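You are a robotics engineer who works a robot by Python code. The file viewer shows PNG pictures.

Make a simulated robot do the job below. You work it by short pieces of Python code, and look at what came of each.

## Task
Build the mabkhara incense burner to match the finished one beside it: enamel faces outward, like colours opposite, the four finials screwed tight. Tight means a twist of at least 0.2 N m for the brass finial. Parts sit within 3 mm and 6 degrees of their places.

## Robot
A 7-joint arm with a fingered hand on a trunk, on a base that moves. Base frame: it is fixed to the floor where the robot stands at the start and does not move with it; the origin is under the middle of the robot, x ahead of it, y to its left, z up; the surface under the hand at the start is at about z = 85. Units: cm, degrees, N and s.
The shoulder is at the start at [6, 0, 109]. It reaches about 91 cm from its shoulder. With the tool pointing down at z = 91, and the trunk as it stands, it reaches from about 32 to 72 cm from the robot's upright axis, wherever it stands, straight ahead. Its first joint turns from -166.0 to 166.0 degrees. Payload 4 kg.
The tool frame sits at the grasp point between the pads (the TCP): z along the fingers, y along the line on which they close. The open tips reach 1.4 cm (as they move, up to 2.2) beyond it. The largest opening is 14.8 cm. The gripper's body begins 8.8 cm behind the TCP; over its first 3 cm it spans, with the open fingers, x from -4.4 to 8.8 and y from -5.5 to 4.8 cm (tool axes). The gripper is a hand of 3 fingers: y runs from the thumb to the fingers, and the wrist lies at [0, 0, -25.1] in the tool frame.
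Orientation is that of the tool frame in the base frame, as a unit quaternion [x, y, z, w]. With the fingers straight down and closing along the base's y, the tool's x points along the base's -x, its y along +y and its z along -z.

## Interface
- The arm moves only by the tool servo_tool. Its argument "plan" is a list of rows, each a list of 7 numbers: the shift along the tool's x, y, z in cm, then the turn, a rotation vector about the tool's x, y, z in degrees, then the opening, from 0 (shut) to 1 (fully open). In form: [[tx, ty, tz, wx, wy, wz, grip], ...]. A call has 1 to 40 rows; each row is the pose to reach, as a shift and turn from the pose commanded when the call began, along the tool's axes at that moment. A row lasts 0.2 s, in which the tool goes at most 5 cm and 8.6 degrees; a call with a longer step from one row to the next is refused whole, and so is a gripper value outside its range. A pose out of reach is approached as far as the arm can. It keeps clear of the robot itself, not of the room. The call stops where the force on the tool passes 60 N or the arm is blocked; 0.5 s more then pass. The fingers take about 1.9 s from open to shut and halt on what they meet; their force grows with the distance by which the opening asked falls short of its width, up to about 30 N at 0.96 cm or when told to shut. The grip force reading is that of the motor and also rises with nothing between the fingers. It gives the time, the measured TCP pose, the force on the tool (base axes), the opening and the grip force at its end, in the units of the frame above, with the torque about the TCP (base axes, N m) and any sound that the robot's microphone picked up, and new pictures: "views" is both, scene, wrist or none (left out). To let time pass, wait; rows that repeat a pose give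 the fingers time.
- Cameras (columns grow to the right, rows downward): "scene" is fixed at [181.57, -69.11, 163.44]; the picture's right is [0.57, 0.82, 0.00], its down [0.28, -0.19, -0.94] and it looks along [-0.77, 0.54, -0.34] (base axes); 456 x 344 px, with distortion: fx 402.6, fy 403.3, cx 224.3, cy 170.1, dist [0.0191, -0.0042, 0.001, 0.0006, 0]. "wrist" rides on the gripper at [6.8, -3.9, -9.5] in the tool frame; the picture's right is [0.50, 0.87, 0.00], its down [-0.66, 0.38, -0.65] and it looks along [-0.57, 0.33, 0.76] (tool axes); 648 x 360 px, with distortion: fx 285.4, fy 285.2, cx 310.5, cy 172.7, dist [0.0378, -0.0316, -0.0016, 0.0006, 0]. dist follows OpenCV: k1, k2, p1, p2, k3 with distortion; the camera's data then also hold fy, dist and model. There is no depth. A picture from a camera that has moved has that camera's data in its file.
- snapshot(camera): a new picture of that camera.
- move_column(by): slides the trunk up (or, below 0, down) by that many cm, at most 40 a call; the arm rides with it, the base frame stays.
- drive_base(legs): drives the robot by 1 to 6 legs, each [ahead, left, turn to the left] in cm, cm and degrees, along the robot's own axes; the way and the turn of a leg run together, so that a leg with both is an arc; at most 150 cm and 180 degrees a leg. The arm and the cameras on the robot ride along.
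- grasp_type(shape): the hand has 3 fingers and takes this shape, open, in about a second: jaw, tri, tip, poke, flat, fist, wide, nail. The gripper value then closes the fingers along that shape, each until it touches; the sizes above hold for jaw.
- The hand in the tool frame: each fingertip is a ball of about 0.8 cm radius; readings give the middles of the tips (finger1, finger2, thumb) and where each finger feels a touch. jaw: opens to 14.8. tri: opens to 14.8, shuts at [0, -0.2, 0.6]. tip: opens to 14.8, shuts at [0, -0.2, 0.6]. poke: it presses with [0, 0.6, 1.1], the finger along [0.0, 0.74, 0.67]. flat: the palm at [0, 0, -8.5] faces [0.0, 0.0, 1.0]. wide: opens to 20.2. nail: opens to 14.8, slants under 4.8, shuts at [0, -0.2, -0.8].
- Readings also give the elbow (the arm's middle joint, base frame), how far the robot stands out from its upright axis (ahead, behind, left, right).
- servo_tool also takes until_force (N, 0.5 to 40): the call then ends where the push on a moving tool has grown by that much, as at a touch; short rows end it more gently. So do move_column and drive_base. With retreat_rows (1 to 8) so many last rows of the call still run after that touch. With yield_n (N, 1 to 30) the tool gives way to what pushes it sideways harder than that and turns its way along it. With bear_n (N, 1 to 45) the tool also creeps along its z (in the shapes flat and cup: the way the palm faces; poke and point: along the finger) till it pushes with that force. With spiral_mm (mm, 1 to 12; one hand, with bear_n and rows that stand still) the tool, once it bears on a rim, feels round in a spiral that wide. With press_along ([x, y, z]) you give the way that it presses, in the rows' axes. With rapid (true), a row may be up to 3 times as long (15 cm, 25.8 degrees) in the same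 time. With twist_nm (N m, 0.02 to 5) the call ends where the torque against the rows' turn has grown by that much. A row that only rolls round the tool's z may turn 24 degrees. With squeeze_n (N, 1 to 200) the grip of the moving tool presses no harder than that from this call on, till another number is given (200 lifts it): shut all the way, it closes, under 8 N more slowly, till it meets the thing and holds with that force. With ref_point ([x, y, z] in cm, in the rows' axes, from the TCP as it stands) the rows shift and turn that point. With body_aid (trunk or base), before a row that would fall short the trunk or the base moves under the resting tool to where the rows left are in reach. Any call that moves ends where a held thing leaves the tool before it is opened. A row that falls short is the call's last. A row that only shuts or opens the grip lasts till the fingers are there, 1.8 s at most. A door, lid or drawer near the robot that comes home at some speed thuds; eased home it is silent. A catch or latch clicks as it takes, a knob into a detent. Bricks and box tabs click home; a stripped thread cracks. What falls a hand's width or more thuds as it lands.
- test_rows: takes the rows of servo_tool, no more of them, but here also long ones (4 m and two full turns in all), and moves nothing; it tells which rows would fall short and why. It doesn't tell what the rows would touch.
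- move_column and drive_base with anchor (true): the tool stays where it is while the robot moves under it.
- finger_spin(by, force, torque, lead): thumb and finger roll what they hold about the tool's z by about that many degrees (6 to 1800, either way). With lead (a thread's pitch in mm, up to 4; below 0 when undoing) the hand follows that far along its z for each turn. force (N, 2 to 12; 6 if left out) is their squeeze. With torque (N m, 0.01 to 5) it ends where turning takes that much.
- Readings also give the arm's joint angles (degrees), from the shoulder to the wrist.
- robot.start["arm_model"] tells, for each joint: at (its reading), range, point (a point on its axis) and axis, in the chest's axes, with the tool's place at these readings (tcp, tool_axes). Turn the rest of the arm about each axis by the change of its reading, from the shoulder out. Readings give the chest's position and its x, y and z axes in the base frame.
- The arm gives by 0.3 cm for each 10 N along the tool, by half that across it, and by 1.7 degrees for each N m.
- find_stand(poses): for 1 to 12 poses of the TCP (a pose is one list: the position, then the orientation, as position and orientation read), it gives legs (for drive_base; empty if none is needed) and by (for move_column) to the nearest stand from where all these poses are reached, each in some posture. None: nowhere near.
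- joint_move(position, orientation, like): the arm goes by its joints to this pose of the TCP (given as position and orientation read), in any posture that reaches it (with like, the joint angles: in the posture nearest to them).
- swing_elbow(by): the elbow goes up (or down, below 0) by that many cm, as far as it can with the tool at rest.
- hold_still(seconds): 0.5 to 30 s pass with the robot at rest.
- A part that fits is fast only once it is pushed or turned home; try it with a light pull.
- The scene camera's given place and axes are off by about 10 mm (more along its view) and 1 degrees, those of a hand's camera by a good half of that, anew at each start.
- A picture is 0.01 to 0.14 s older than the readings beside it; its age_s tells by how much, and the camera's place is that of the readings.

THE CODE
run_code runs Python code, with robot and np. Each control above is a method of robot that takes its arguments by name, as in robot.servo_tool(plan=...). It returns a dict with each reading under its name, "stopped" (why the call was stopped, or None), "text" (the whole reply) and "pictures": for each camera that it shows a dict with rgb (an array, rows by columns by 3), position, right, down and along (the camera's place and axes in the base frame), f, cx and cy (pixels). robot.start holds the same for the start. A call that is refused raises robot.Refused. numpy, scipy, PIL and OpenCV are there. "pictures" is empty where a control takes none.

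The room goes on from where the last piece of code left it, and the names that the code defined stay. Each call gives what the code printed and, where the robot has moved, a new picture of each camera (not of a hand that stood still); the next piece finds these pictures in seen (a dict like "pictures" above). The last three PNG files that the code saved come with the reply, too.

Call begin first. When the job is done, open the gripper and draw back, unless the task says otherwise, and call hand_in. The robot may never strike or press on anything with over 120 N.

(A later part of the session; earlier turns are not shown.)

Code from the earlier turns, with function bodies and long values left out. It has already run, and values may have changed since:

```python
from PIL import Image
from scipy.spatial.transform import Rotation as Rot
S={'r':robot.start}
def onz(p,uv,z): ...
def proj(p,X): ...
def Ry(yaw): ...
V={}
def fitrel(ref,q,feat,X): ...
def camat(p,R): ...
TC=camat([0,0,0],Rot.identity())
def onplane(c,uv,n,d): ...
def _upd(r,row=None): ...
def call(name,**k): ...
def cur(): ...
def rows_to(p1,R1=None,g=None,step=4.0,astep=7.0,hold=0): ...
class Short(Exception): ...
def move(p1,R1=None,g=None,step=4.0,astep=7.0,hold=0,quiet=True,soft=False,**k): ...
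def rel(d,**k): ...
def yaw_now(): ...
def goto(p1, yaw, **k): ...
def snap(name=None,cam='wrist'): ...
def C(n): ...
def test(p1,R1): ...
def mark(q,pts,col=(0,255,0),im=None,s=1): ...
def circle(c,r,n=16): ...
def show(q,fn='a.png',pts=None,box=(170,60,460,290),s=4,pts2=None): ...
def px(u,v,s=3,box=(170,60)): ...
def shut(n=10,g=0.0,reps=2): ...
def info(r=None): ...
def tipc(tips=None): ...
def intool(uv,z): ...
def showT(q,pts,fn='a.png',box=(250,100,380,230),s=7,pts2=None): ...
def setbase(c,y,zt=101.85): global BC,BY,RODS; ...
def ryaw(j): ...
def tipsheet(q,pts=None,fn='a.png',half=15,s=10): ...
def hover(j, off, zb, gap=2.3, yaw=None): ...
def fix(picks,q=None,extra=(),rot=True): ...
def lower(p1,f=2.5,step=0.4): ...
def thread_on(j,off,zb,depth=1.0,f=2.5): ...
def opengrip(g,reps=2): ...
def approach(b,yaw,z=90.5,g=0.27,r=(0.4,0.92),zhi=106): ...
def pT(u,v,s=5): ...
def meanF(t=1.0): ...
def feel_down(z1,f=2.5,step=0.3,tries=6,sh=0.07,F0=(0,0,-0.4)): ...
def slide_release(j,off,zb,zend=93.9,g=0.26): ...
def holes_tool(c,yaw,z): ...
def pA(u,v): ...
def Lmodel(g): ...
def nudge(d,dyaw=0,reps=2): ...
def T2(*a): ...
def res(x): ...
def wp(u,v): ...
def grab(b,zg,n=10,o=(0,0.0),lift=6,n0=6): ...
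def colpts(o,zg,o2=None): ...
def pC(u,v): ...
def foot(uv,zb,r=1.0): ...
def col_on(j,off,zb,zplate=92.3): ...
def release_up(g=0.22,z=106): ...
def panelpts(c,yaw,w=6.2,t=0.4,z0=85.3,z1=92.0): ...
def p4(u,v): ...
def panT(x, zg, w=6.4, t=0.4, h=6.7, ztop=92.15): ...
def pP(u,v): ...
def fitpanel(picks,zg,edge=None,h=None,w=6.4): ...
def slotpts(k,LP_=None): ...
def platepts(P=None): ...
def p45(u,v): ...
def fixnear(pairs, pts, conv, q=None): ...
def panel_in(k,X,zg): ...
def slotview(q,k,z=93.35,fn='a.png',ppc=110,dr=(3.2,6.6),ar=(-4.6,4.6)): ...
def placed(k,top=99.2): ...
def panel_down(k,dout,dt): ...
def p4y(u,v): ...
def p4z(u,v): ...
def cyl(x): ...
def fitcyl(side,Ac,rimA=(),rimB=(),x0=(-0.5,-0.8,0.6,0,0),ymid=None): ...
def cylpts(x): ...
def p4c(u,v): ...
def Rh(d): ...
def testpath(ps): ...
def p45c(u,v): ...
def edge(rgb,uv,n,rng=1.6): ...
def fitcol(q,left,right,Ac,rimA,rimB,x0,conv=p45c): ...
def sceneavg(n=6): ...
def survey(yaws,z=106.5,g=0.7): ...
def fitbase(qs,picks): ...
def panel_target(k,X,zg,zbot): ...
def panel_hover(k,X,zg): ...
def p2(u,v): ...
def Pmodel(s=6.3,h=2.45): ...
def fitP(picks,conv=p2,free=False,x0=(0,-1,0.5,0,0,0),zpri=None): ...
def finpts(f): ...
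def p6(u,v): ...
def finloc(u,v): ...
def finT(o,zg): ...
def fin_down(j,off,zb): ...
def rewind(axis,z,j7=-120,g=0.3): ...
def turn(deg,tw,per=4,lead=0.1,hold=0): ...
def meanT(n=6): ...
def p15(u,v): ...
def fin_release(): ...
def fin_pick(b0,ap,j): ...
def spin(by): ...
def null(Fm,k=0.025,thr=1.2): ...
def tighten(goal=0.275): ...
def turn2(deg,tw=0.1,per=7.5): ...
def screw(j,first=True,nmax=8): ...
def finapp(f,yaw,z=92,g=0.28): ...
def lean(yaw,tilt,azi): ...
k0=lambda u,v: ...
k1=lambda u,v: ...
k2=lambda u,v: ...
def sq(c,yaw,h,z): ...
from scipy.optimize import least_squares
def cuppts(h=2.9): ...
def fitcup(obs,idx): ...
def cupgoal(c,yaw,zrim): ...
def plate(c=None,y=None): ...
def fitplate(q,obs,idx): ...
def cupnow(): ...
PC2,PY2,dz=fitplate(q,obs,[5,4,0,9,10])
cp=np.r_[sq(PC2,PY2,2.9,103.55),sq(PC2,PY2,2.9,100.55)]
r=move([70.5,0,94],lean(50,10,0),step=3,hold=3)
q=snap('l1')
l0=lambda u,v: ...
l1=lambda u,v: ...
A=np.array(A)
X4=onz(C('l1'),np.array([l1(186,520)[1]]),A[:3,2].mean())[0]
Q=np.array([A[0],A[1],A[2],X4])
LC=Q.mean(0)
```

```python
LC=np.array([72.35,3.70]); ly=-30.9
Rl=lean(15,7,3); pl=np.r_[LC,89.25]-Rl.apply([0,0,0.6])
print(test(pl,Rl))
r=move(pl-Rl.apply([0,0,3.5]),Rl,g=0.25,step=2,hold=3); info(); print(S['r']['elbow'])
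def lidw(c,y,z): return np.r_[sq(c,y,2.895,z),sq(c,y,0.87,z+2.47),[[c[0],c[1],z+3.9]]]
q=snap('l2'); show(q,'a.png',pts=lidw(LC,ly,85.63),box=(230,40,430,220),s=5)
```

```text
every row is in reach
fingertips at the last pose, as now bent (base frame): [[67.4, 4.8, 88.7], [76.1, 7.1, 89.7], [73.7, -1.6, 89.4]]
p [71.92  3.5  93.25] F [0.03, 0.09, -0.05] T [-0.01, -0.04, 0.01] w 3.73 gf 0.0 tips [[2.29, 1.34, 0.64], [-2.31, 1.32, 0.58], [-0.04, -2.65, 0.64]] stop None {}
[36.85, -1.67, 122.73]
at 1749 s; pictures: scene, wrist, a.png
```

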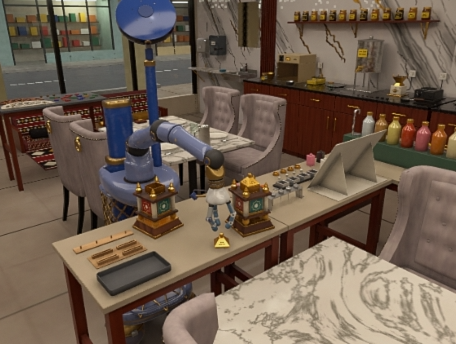

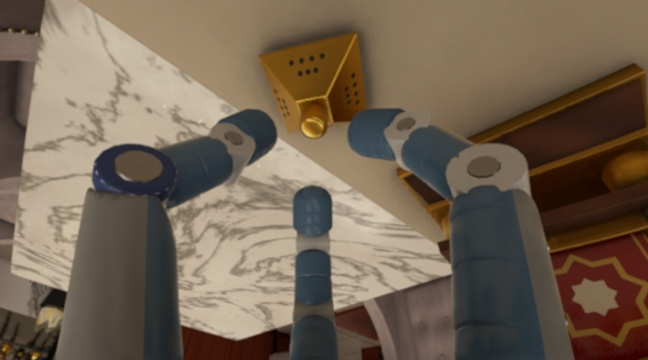

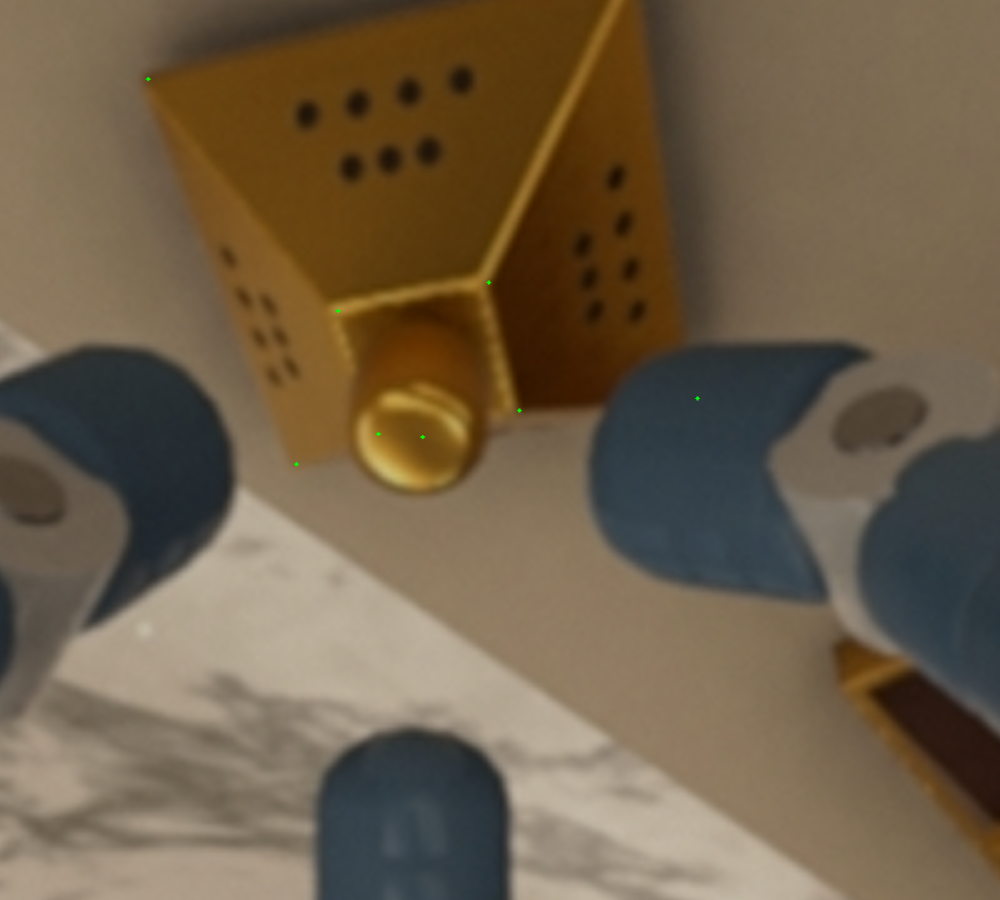

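```python
Rl=lean(15,4.5,3); pl=np.r_[LC+[0.03,0],89.05]-Rl.apply([0,0,0.6])
print(test(pl,Rl).split('\n')[0])
r=move(pl+[-0.1,0,1.5],Rl,step=1); print(S['r']['elbow'])
r=move(pl,Rl,step=0.5,until_force=3); info(); print(S['r']['elbow'])
if not r['stopped']:
    r=shut(4,reps=3); info()
    r=shut(9,reps=3); info(); snap('l3')
    r=rel([-0.2,0,1.2],step=0.4,hold=3); info(); snap('l4')
    a=show(V['l3'],None,box=(220,40,410,230),s=3.5); b=show(V['l4'],None,box=(220,40,410,230),s=3.5)
    Image.fromarray(np.hstack([a,b])).save('a.png')
```

```text
every row is in reach
[38.07, -0.53, 119.95]
p [72.31  3.67 89.65] F [0.3, 0.6, -0.3] T [0.0, 0.0, 0.01] w 3.71 gf 0.0 tips [[2.29, 1.34, 0.64], [-2.31, 1.32, 0.58], [-0.04, -2.65, 0.64]] stop None {}
[38.28, -0.45, 118.47]
p [72.29  3.66 89.66] F [-0.07, 0.16, 0.5] T [0.02, 0.03, -0.05] w 1.08 gf 3.6 tips [[1.14, 0.66, 0.63], [-1.32, 0.82, 0.62], [0.0, -1.36, 0.57]] stop None {'touch': [[1.12, 0.32, 1.33], [-0.8, 0.35, 0.6], [0.02, -0.7, 0.58]]}
p [72.28  3.65 89.67] F [-0.32, 0.39, 1.07] T [-0.01, 0.03, -0.03] w 1.13 gf 6.1 tips [[1.14, 0.66, 0.63], [-1.32, 0.82, 0.62], [-0.01, -1.16, 0.66]] stop None {'touch': [[1.1, 0.31, 1.19], [-0.81, 0.4, 0.58], [-0.01, -0.67, 0.64]]}
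p [72.14  3.61 90.89] F [0.17, -0.12, -0.74] T [-0.03, 0.01, 0.02] w 1.19 gf 8.9 tips [[1.06, 0.6, 0.59], [-1.21, 0.87, 0.47], [-0.01, -1.16, 0.66]] stop None {'touch': [[0.73, 0.41, 0.81], [-0.8, 0.38, 0.44], [0.09, -0.71, 0.64]]}
at 1755 s; pictures: scene, wrist, a.png
```

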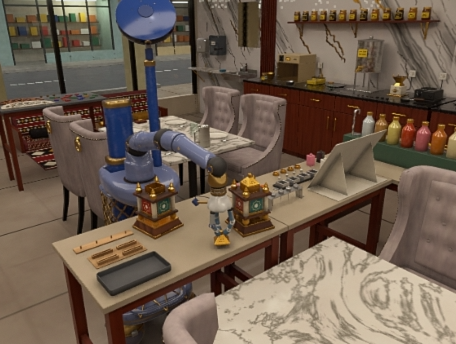

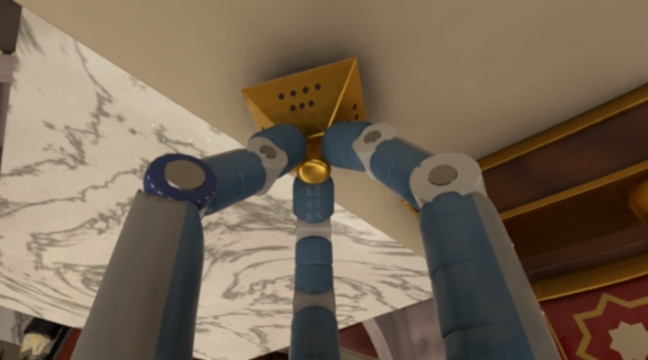

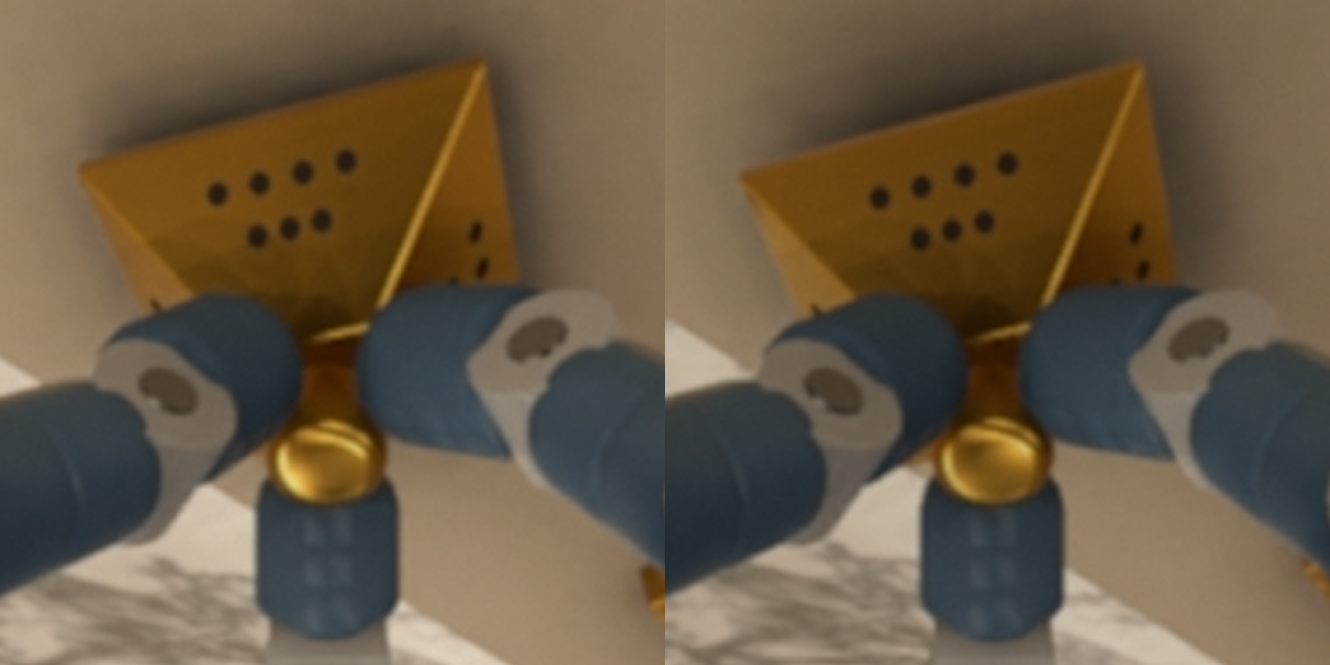

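```python
p3,R3=V['l3']['tcp']
Rn=R3.inv()*Rot.from_euler('z',ly+90,degrees=True); tn=R3.inv().apply(np.r_[LC,85.63]-p3)
tl,Rli=tn.copy(),Rn
def lidgoal(c,yaw,z):
    R=Rot.from_euler('z',yaw,degrees=True)*Rli.inv(); return np.r_[c[:2],z]-R.apply(tl),R
for p in [(70,1.5,94),(66,-3,102),(62,-6,113)]:
    r=move(p,Rl,step=1.5); print(cur()[0].round(2),S['r']['elbow'])
pG,RG=lidgoal(PC2,PY2,108.5); print(pG,test(pG,RG))
r=move(pG,RG,step=1.5,astep=4,hold=3); meanF(1); info()
def lidpts(): return np.r_[sq([0,0],0,2.895,0),sq([0,0],0,0.87,2.47),[[0,0,4.05]]]
def lidnow(): p,R=cur(); return p+R.apply(tl+Rli.apply(lidpts()))
q=snap('l5'); show(q,'a.png',pts=np.r_[cp,plate(PC2,PY2)[[0,1,2,3,8,9,10,11]]],pts2=lidnow(),box=(190,0,450,220),s=5)
```

```text
[70.01  1.53 93.97] [36.2, -2.73, 124.35]
[ 66.03  -2.89 101.9 ] [31.37, -4.88, 130.6]
[ 61.97  -6.16 112.99] [27.65, -5.99, 134.48]
[ 44.93712983  -9.60169228 112.55902712] every row is in reach
fingertips at the last pose, as now bent (base frame): [[44.3, -8.5, 111.9], [46.4, -9.7, 112.2], [44.3, -10.6, 112.0]]
p [ 44.71  -9.56 112.6 ] F [0.04, -0.06, -0.53] T [0.01, 0.03, -0.04] w 1.1 gf 8.7 tips [[1.06, 0.6, 0.59], [-1.21, 0.67, 0.53], [-0.01, -1.16, 0.66]] stop None {'touch': [[0.69, 0.35, 0.74], [-0.82, 0.37, 0.65], [0.01, -0.73, 0.58]]}
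at 1764 s; pictures: scene, wrist, a.png
```

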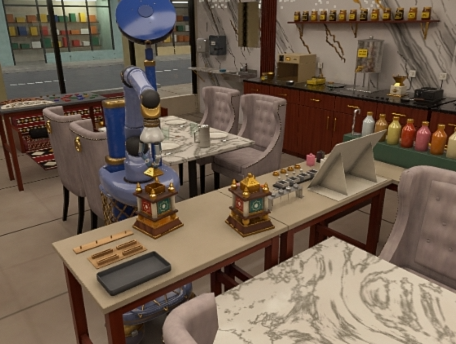

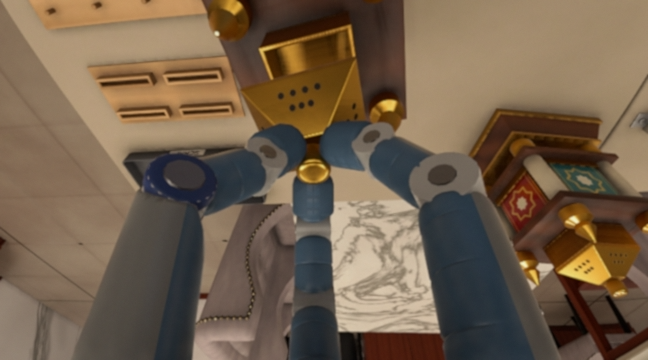

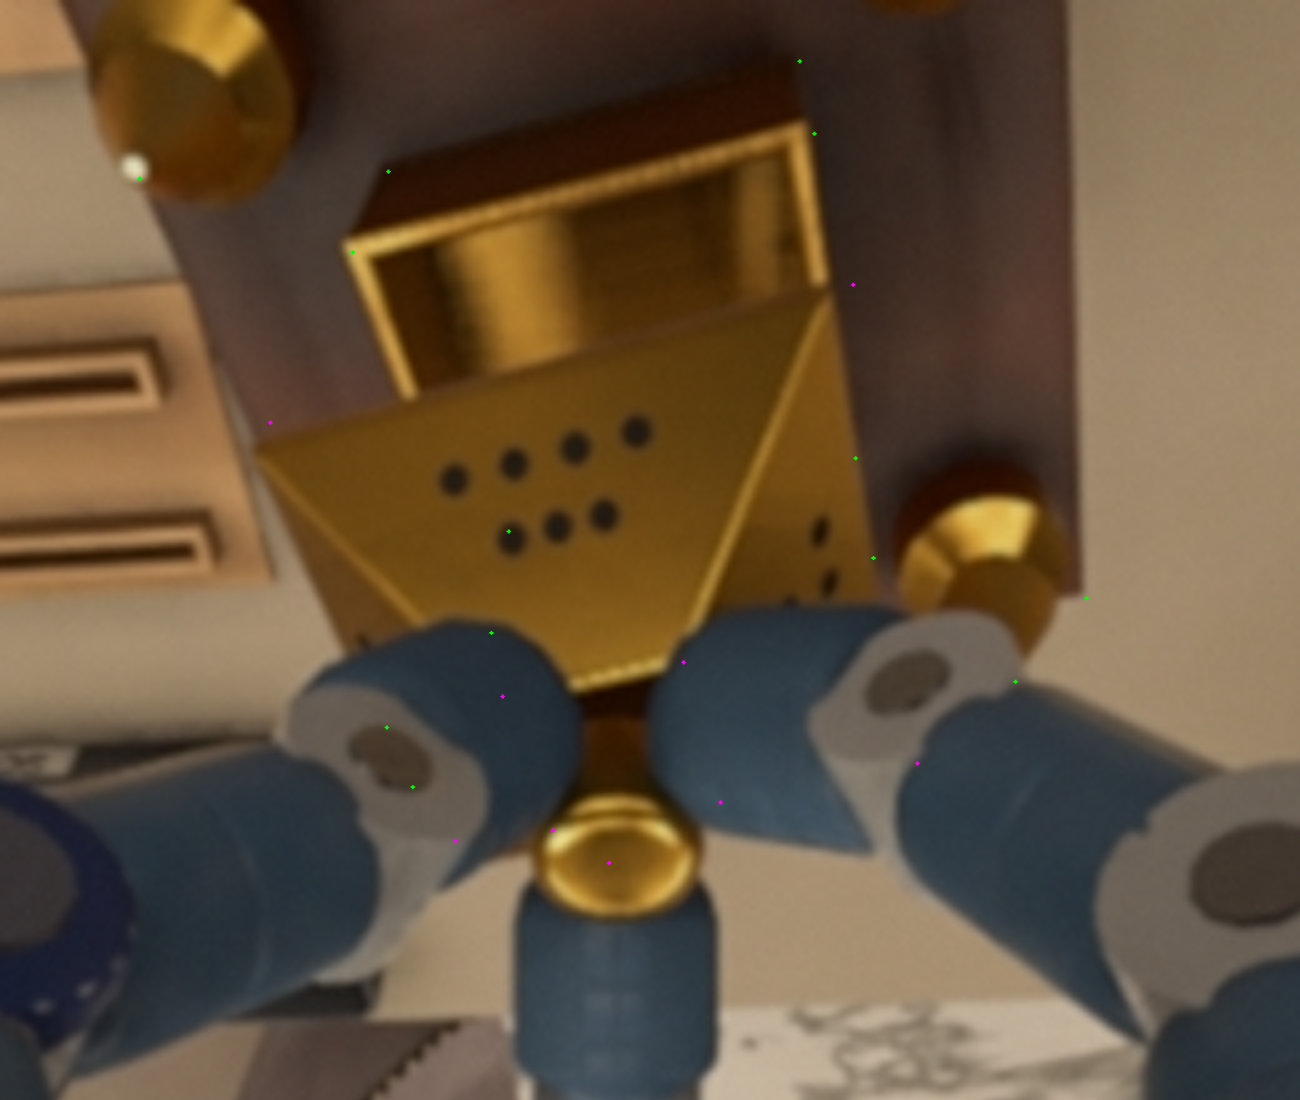

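```python
l2=lambda u,v:('l2',px(u,v,5,(230,40)))
H0=[(317,288),(353,271),(391,255),(429,237),(357,325),(385,313),(414,300),(577,279),(595,312),(442,535),(191,284)]
H1=[(407,323),(449,341),(491,358),(533,376),(420,386),(452,398),(484,411),(586,499),(568,529),(370,620),(294,200)]
H2=[(307,114),(358,103),(409,92),(461,80),(351,167),(390,159),(428,151),(617,177),(624,222),(415,441),(143,77)]
W=[T2(l0(*a),l1(*b),l2(*c))[0] for a,b,c in zip(H0,H1,H2)]+[A[1]]
LM=Rot.from_euler('z',-(ly+90),degrees=True).apply(np.array(W)-np.r_[LC,85.63]); print(LM.round(2))
LM[10]=[-2.895,-2.895,0]; LM[11]=[-2.895,2.895,0]
def fitlid(obs,idx):
    def res(x):
        R=Rn*Rot.from_rotvec(x[3:6],degrees=True)
        t=tn+x[:3]
        kn=t+R.apply([0,0,3.45])
        return np.r_[(proj(TC,R.apply(LM[idx])+t)-obs).ravel()/0.5,(kn[:2]-[-0.04,0])/0.1,(kn[2]-0.6)/0.15,x[3:6]/5]
    s=least_squares(res,np.zeros(6)); print('lid',s.x.round(2),s.fun.round(1))
    return tn+s.x[:3],Rn*Rot.from_rotvec(s.x[3:6],degrees=True)
obs=np.array([px(*u,5,(190,0)) for u in [(455,480),(514,464),(575,448),(637,431),(512,539),(557,527),(604,516),(820,531),(829,582),(617,862),(254,449),(828,288)]])
tl,Rli=fitlid(obs,list(range(12)))
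def top(c,y): return np.r_[sq(c,y,2.9,103.55),sq(c,y,6.37,100.55),sq(c,y,4.6,104.8)]
def fittop(q,obs,idx):
    c=C(q)
    def res(x): return np.r_[(proj(c,top(PC2+x[:2],PY2+x[2])[idx]+[0,0,x[3]])-obs).ravel()/0.5,x[3]/0.1]
    s=least_squares(res,np.zeros(4)); print('top',s.x.round(2),s.fun.round(1)); return PC2+s.x[:2],PY2+s.x[2],s.x[3]
obs=np.array([px(*u,5,(190,0)) for u in [(342,241),(806,121),(1083,596),(134,167)]])
uv=proj(C(q),top(PC2,PY2)); idx=[int(np.argmin(np.linalg.norm(uv-o,axis=1))) for o in obs]; print(idx)
PC3,PY3,dz=fittop(q,obs,idx)
print(lidnow()[:4].mean(0),(cur()[1]*Rli).as_euler('xyz',degrees=True),PC3,PY3)
pG,RG=lidgoal(PC3,PY3,105.3)
r=move(pG,RG,step=0.6,until_force=2.5); meanF(0.6); info()
print(lidnow()[:4].mean(0),(cur()[1]*Rli).as_euler('xyz',degrees=True))
q=snap('l6'); show(q,'a.png',pts=top(PC3,PY3),pts2=lidnow(),box=(190,0,450,220),s=5)
```

```text
[[-2.38 -0.95  0.75]
 [-2.38 -0.34  0.76]
 [-2.38  0.25  0.76]
 [-2.4   0.86  0.79]
 [-1.93 -0.49  1.34]
 [-1.93 -0.04  1.33]
 [-1.94  0.41  1.33]
 [-0.9   2.36  0.76]
 [-0.31  2.37  0.76]
 [ 0.01 -0.04  3.89]
 [-2.92 -2.9   0.04]
 [-2.87  2.89 -0.05]]
lid [-0.16 -0.05 -0.07 -3.7  -0.7   0.66] [-0.8  0.2 -0.2  0.4 -0.4  0.6 -0.6  0.4 -0.3  0.6  0.1  0.4 -0.1 -0.1
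  0.1 -0.2  0.4 -0.4  0.2 -1.6 -0.  -0.6  1.6  0.1  0.2  1.  -0.4 -0.7
 -0.1  0.1]
[2, 1, 4, 10]
top [-0.11 -0.08 -0.12 -0.01] [ 1.2  0.4  0.8  0.9 -0.5 -1.4 -1.5 -0.2 -0.1]
[ 44.93767895  -9.72949282 108.58052336] [-3.79066779 -0.3611262  13.63497055] [44.89968247 -9.72103461] 12.709337158868767
p [ 44.86  -9.83 109.3 ] F [0.55, -0.11, -0.93] T [-0.01, 0.0, -0.01] w 1.1 gf 8.4 tips [[1.06, 0.6, 0.59], [-1.33, 0.7, 0.62], [-0.01, -1.16, 0.66]] stop None {'touch': [[0.73, 0.42, 0.72], [-0.84, 0.36, 0.66], [0.02, -0.72, 0.56]]}
[ 44.9581293   -9.7439123  105.31396372] [-1.10037171e-02 -2.13929458e-01  1.26534480e+01]
at 1766 s; pictures: scene, wrist, a.png
```

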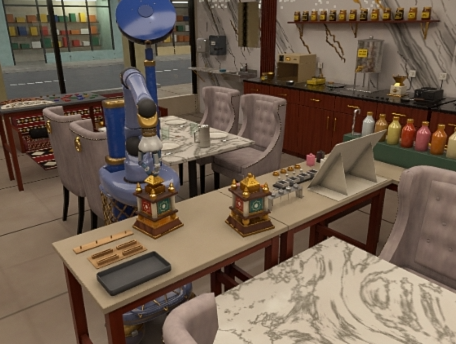

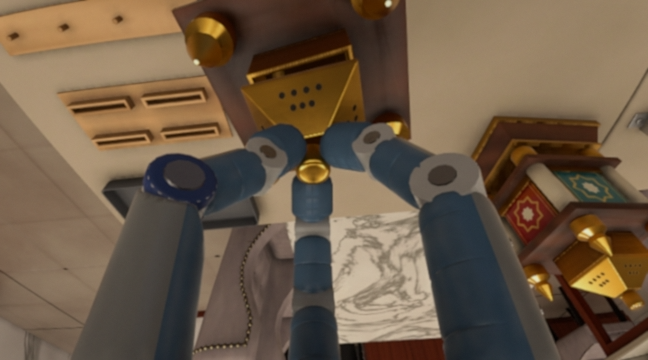

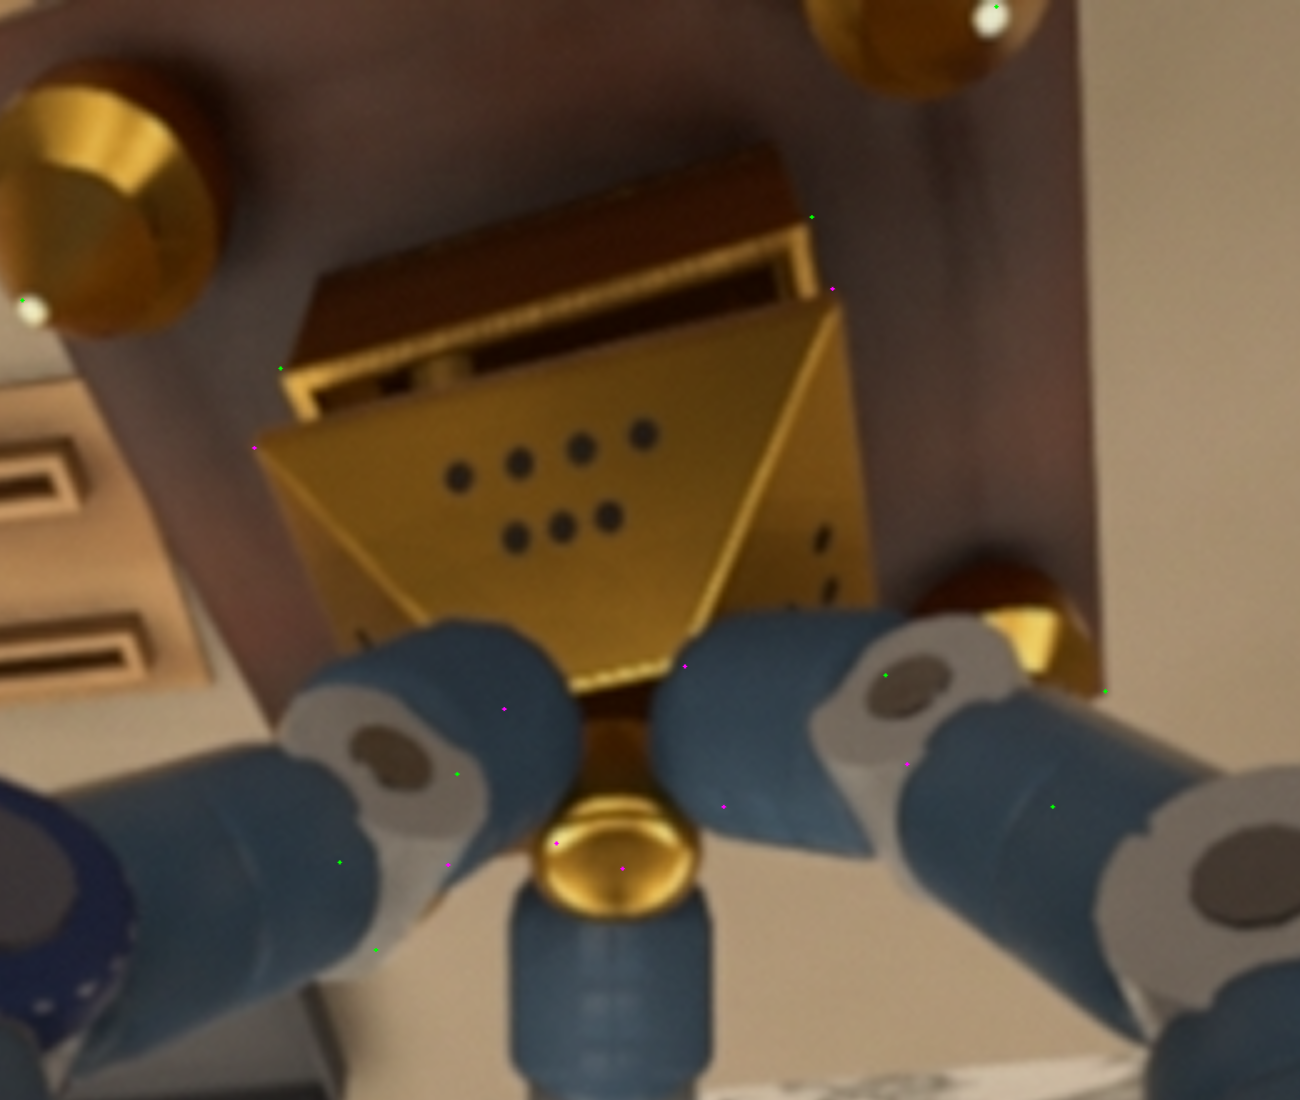

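```python
obs=np.array([px(*u,5,(190,0)) for u in [(460,477),(520,463),(582,449),(644,435),(517,538),(563,528),(609,517),(823,539),(830,591),(617,862),(255,443),(838,295)]])
tl,Rli=fitlid(obs,list(range(12)))
obs=np.array([px(*u,5,(190,0)) for u in [(278,375),(808,224),(1105,697),(32,311),(991,18)]])
uv=proj(C(q),top(PC2,PY2)); idx=[int(np.argmin(np.linalg.norm(uv-o,axis=1))) for o in obs]; print(idx)
PC3,PY3,dz=fittop(q,obs,idx)
ln=lidnow()[:4].mean(0); e=(cur()[1]*Rli).as_euler('xyz',degrees=True); print(ln,e,PC3,PY3)
nudge(np.r_[PC3-ln[:2],-0.6],PY3-e[2]); print(lidnow()[:4].mean(0))
q=snap('l7'); show(q,'a.png',pts=top(PC3,PY3),pts2=lidnow(),box=(190,0,450,220),s=4)
F0=meanF(1.0); print(F0)
zt=cur()[0][2]-(lidnow()[:4,2].mean()-103.45)
ok=feel_down(zt,f=1.5,step=0.25,tries=3,F0=F0); print(ok,lidnow()[:4].mean(0)); print(meanF(1.5)); info()
q=snap('l8'); show(q,'b.png',pts=top(PC3,PY3),pts2=lidnow(),box=(190,0,450,220),s=5)
```

```text
lid [-0.19 -0.05 -0.12 -4.18 -1.36 -1.12] [-0.8  0.5 -0.3  0.5 -0.6  0.5 -0.5 -0.2 -0.5  0.7 -0.3  0.1  0.1  0.
  0.  -0.3  0.4 -0.7  0.5 -1.   0.6 -1.   1.2  0.8  0.5  0.9 -0.8 -0.8
 -0.3 -0.2]
[2, 1, 4, 10, 9]
top [ 0.   -0.08  0.01 -0.06] [ 1.9  0.5  0.6  0.6 -0.6 -1.4 -2.  -0.2  0.1  0.1 -0.6]
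[ 44.96862843  -9.76825768 105.37406938] [-0.44146025 -0.81289352 10.89818547] [45.00971691 -9.71979683] 12.835534370606183
[ 45.02147536  -9.70539139 104.77688707]
[ 0.06  0.1  -0.36]
  stop z [ 44.93  -9.78 107.75] F [-0.1  -0.18  0.56]
  stop z [ 44.96  -9.65 107.65] F [-0.15 -0.01  1.6 ]
False [ 45.06616451  -9.58308742 103.72115077]
[-0.04  0.19  0.63]
p [ 44.96  -9.65 107.65] F [-0.04, 0.19, 0.63] T [-0.03, 0.04, -0.01] w 1.11 gf 8.8 tips [[0.91, 0.51, 0.46], [-1.09, 0.69, 0.4], [-0.03, -1.13, 0.49]] stop None {'touch': [[0.61, 0.34, 0.53], [-0.78, 0.49, 0.52], [-0.01, -0.84, 0.85]]}
at 1774 s; pictures: scene, wrist, a.png, b.png
```

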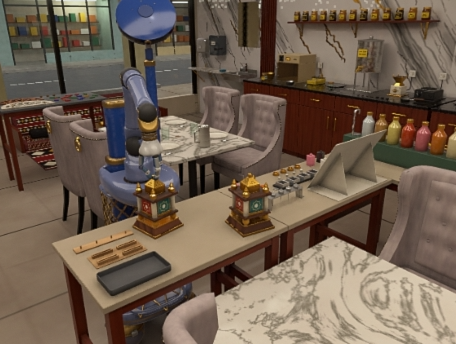

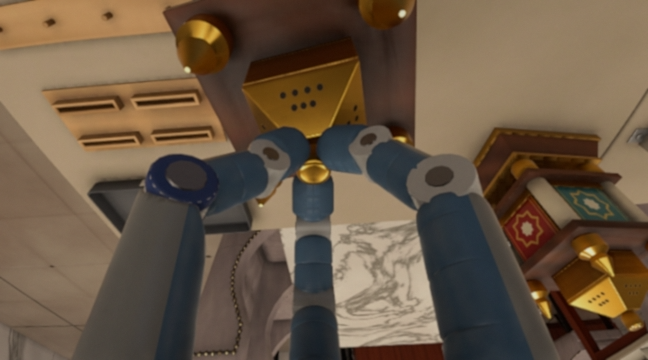

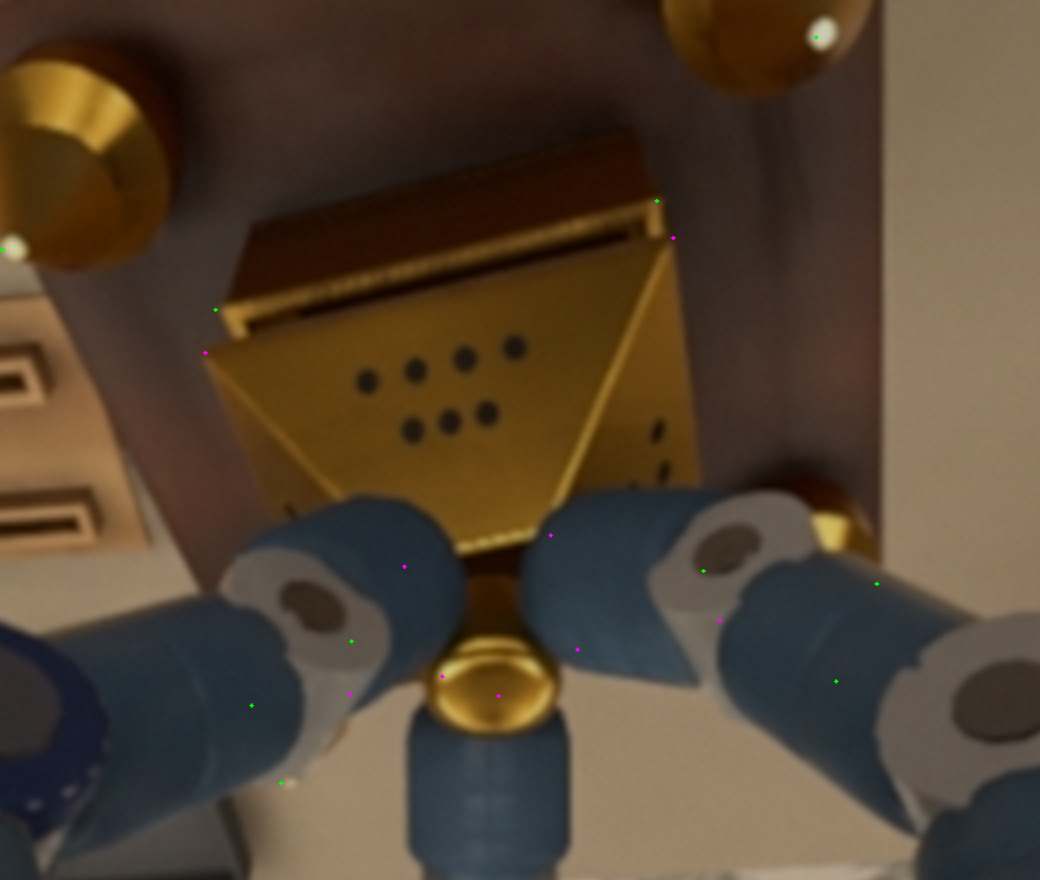

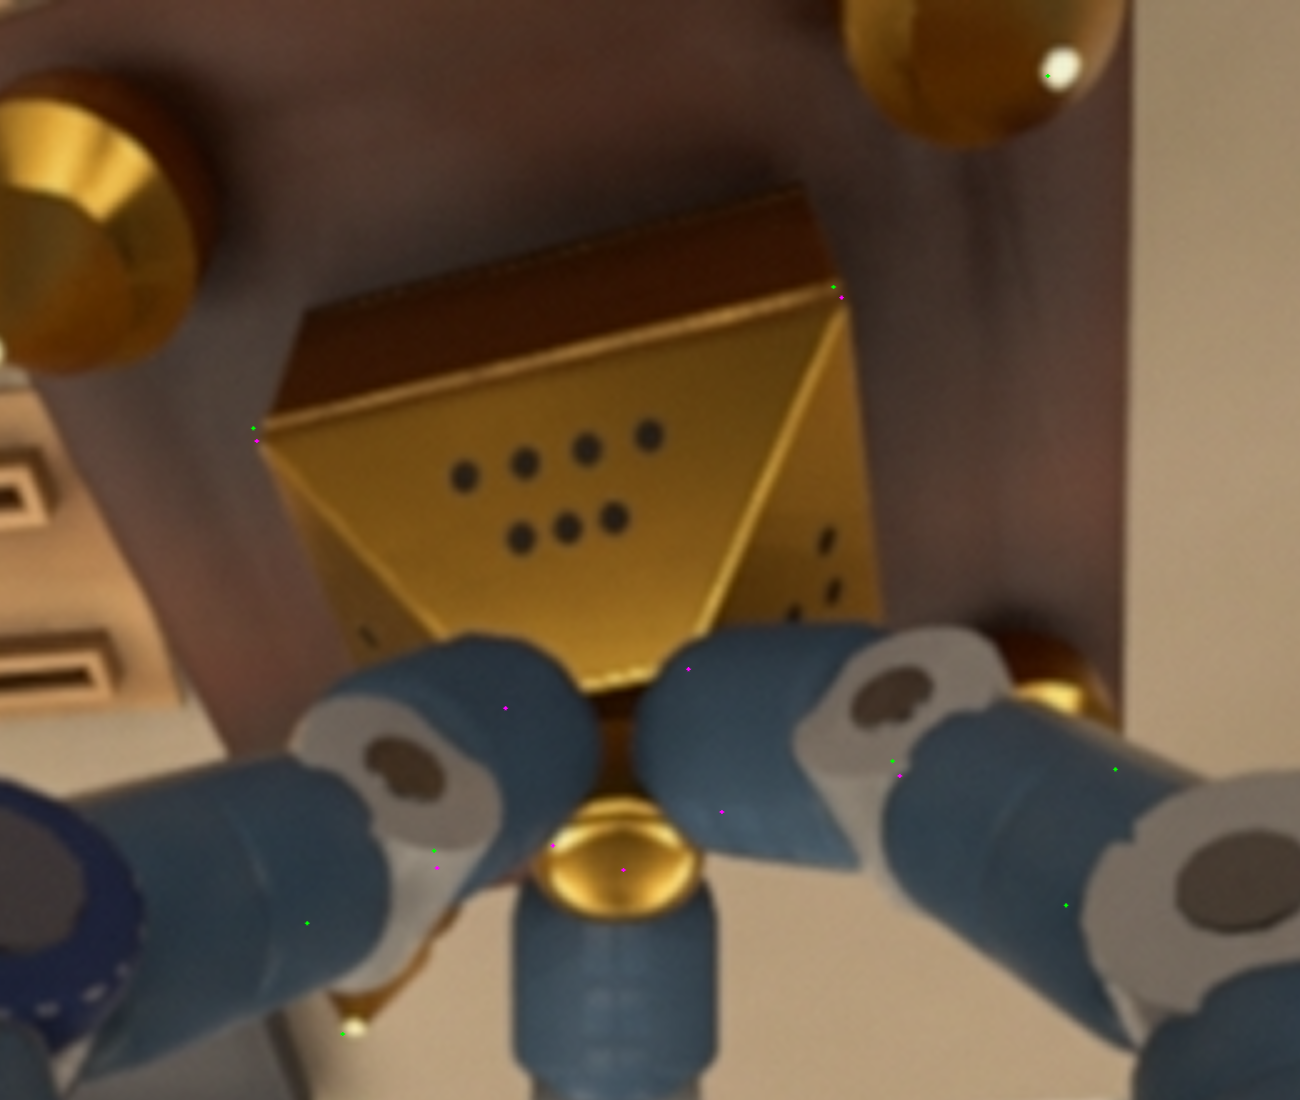

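```python
r=shut(3,reps=3); info()
r=opengrip(0.25,reps=3); info(); snap('l9')
if not r.get('touch'):
    p=cur()[0]; r=move(p+[0,0,3],None,step=0.8,until_force=3); info()
    r=opengrip(0.7,reps=3)
    r=rel([0,0,1.5],hold=2)
q=snap('l10')
show(V['l9'],'a.png',pts=top(PC3,PY3),pts2=lidw(PC3,PY3,103.6),box=(190,0,450,220),s=4)
show(q,'b.png',pts=top(PC3,PY3),pts2=lidw(PC3,PY3,103.6),box=(190,0,450,220),s=5)
```

```text
p [ 44.91  -9.78 107.71] F [0.19, 0.15, 0.81] T [0.03, 0.0, 0.01] w 1.09 gf 2.8 tips [[1.0, 0.62, 0.44], [-1.22, 0.76, 0.5], [-0.03, -1.13, 0.49]] stop None {'touch': [[0.63, 0.3, 0.65], [-0.82, 0.39, 0.48], [0.01, -0.78, 0.8]]}
p [ 44.89  -9.8  107.7 ] F [-0.08, -0.08, 0.24] T [-0.01, -0.01, -0.03] w 3.91 gf 0.0 tips [[2.29, 1.35, 0.51], [-2.26, 1.24, 0.52], [-0.03, -2.61, 0.59]] stop None {}
p [ 44.94  -9.76 110.7 ] F [-0.6, 0.5, 0.4] T [-0.02, -0.03, 0.01] w 3.91 gf 0.1 tips [[2.29, 1.35, 0.51], [-2.26, 1.24, 0.52], [-0.03, -2.61, 0.59]] stop None {}
at 1781 s; pictures: scene, wrist, a.png, b.png
```

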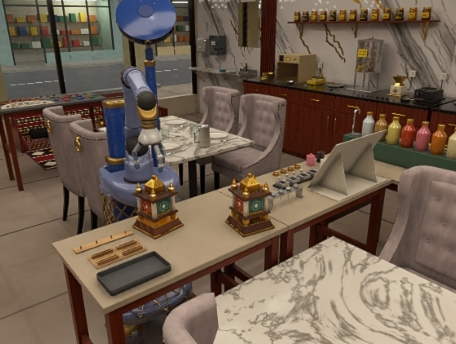

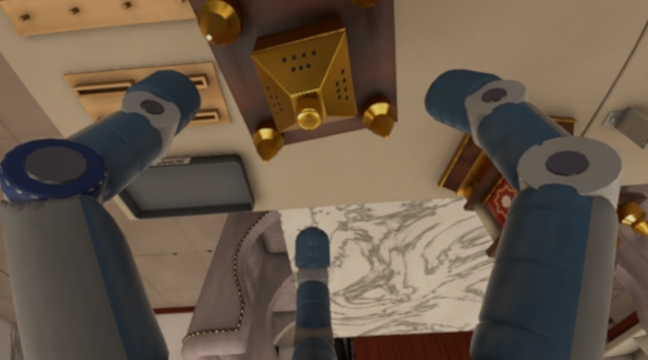

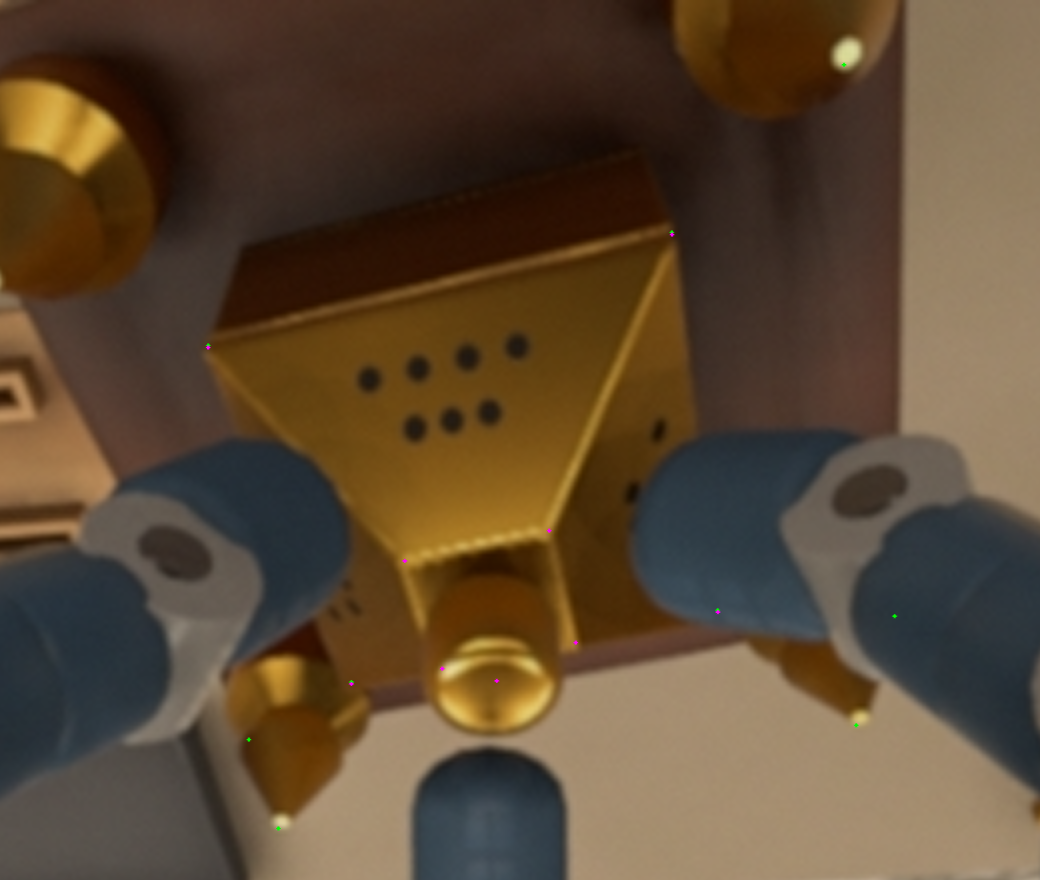

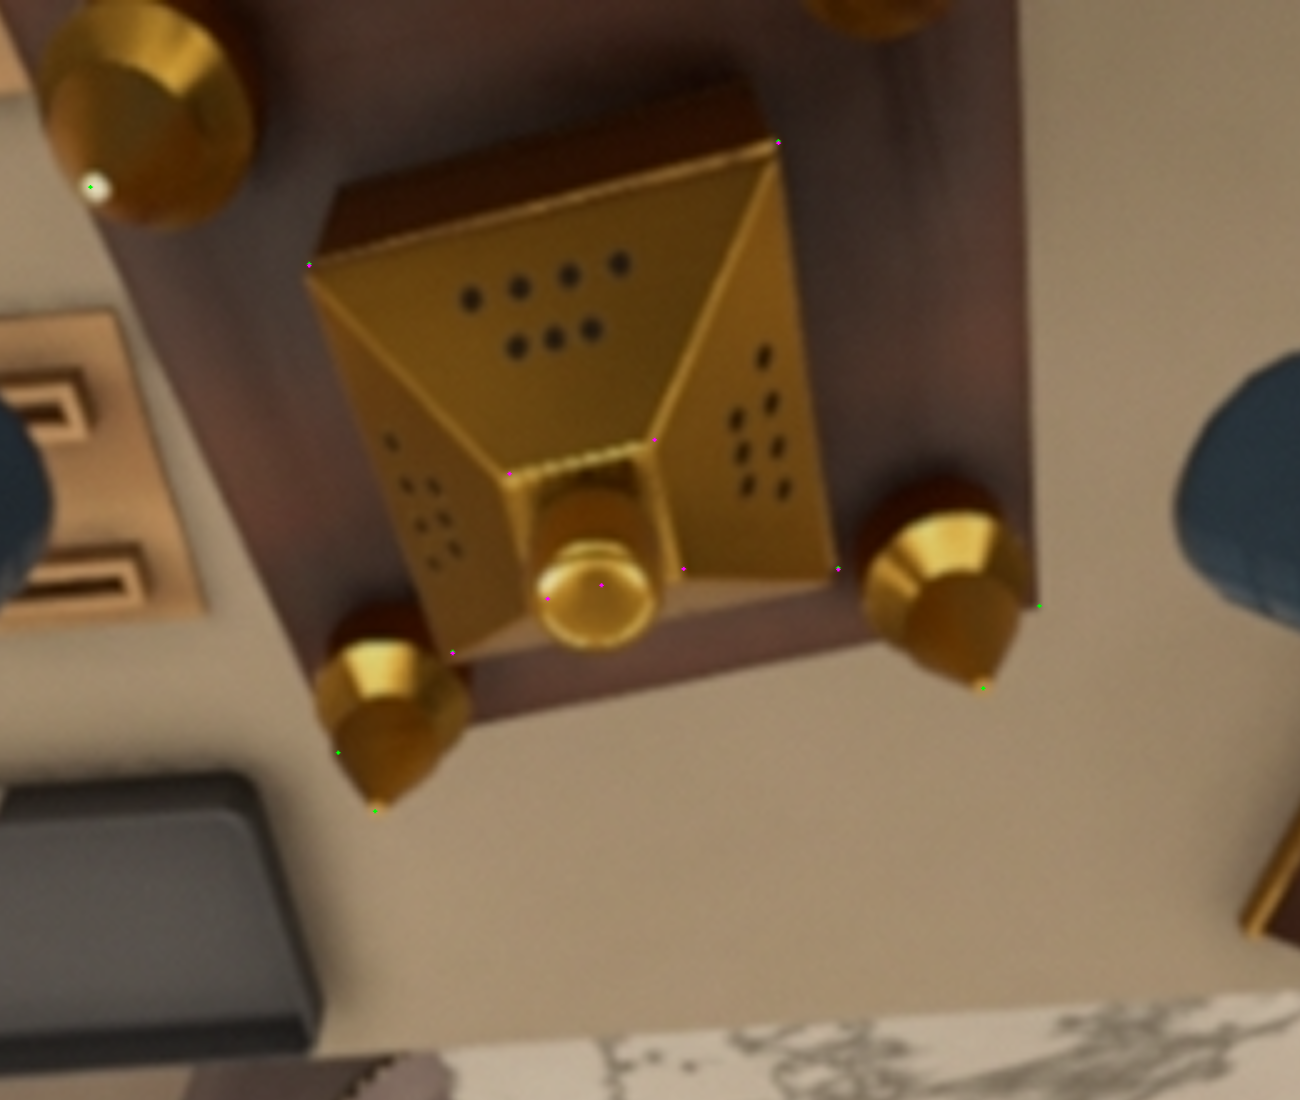

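```python
r=rel([0,0,1.5]); r=opengrip(1.0,reps=3)
r=goto([50,-9,114],-77,hold=1); 
r=goto([44,-3,114],-107,hold=3); q=snap('f0'); print(S['r']['joint angles'])
r=goto([53,-8,114],163,hold=3); q=snap('f1'); print(S['r']['joint angles'])
show(V['f0'],'a.png',pts=top(PC3,PY3),pts2=lidw(PC3,PY3,103.6),box=(190,40,450,280),s=4)
show(V['f1'],'b.png',pts=top(PC3,PY3),pts2=lidw(PC3,PY3,103.6),box=(190,40,450,280),s=4)
```

```text
[14.3, 3.6, 10.1, 98.3, -0.3, 78.0, 13.0]
[8.8, 20.5, -1.2, 76.3, 0.5, 83.4, 97.0]
at 1790 s; pictures: scene, wrist, a.png, b.png
```

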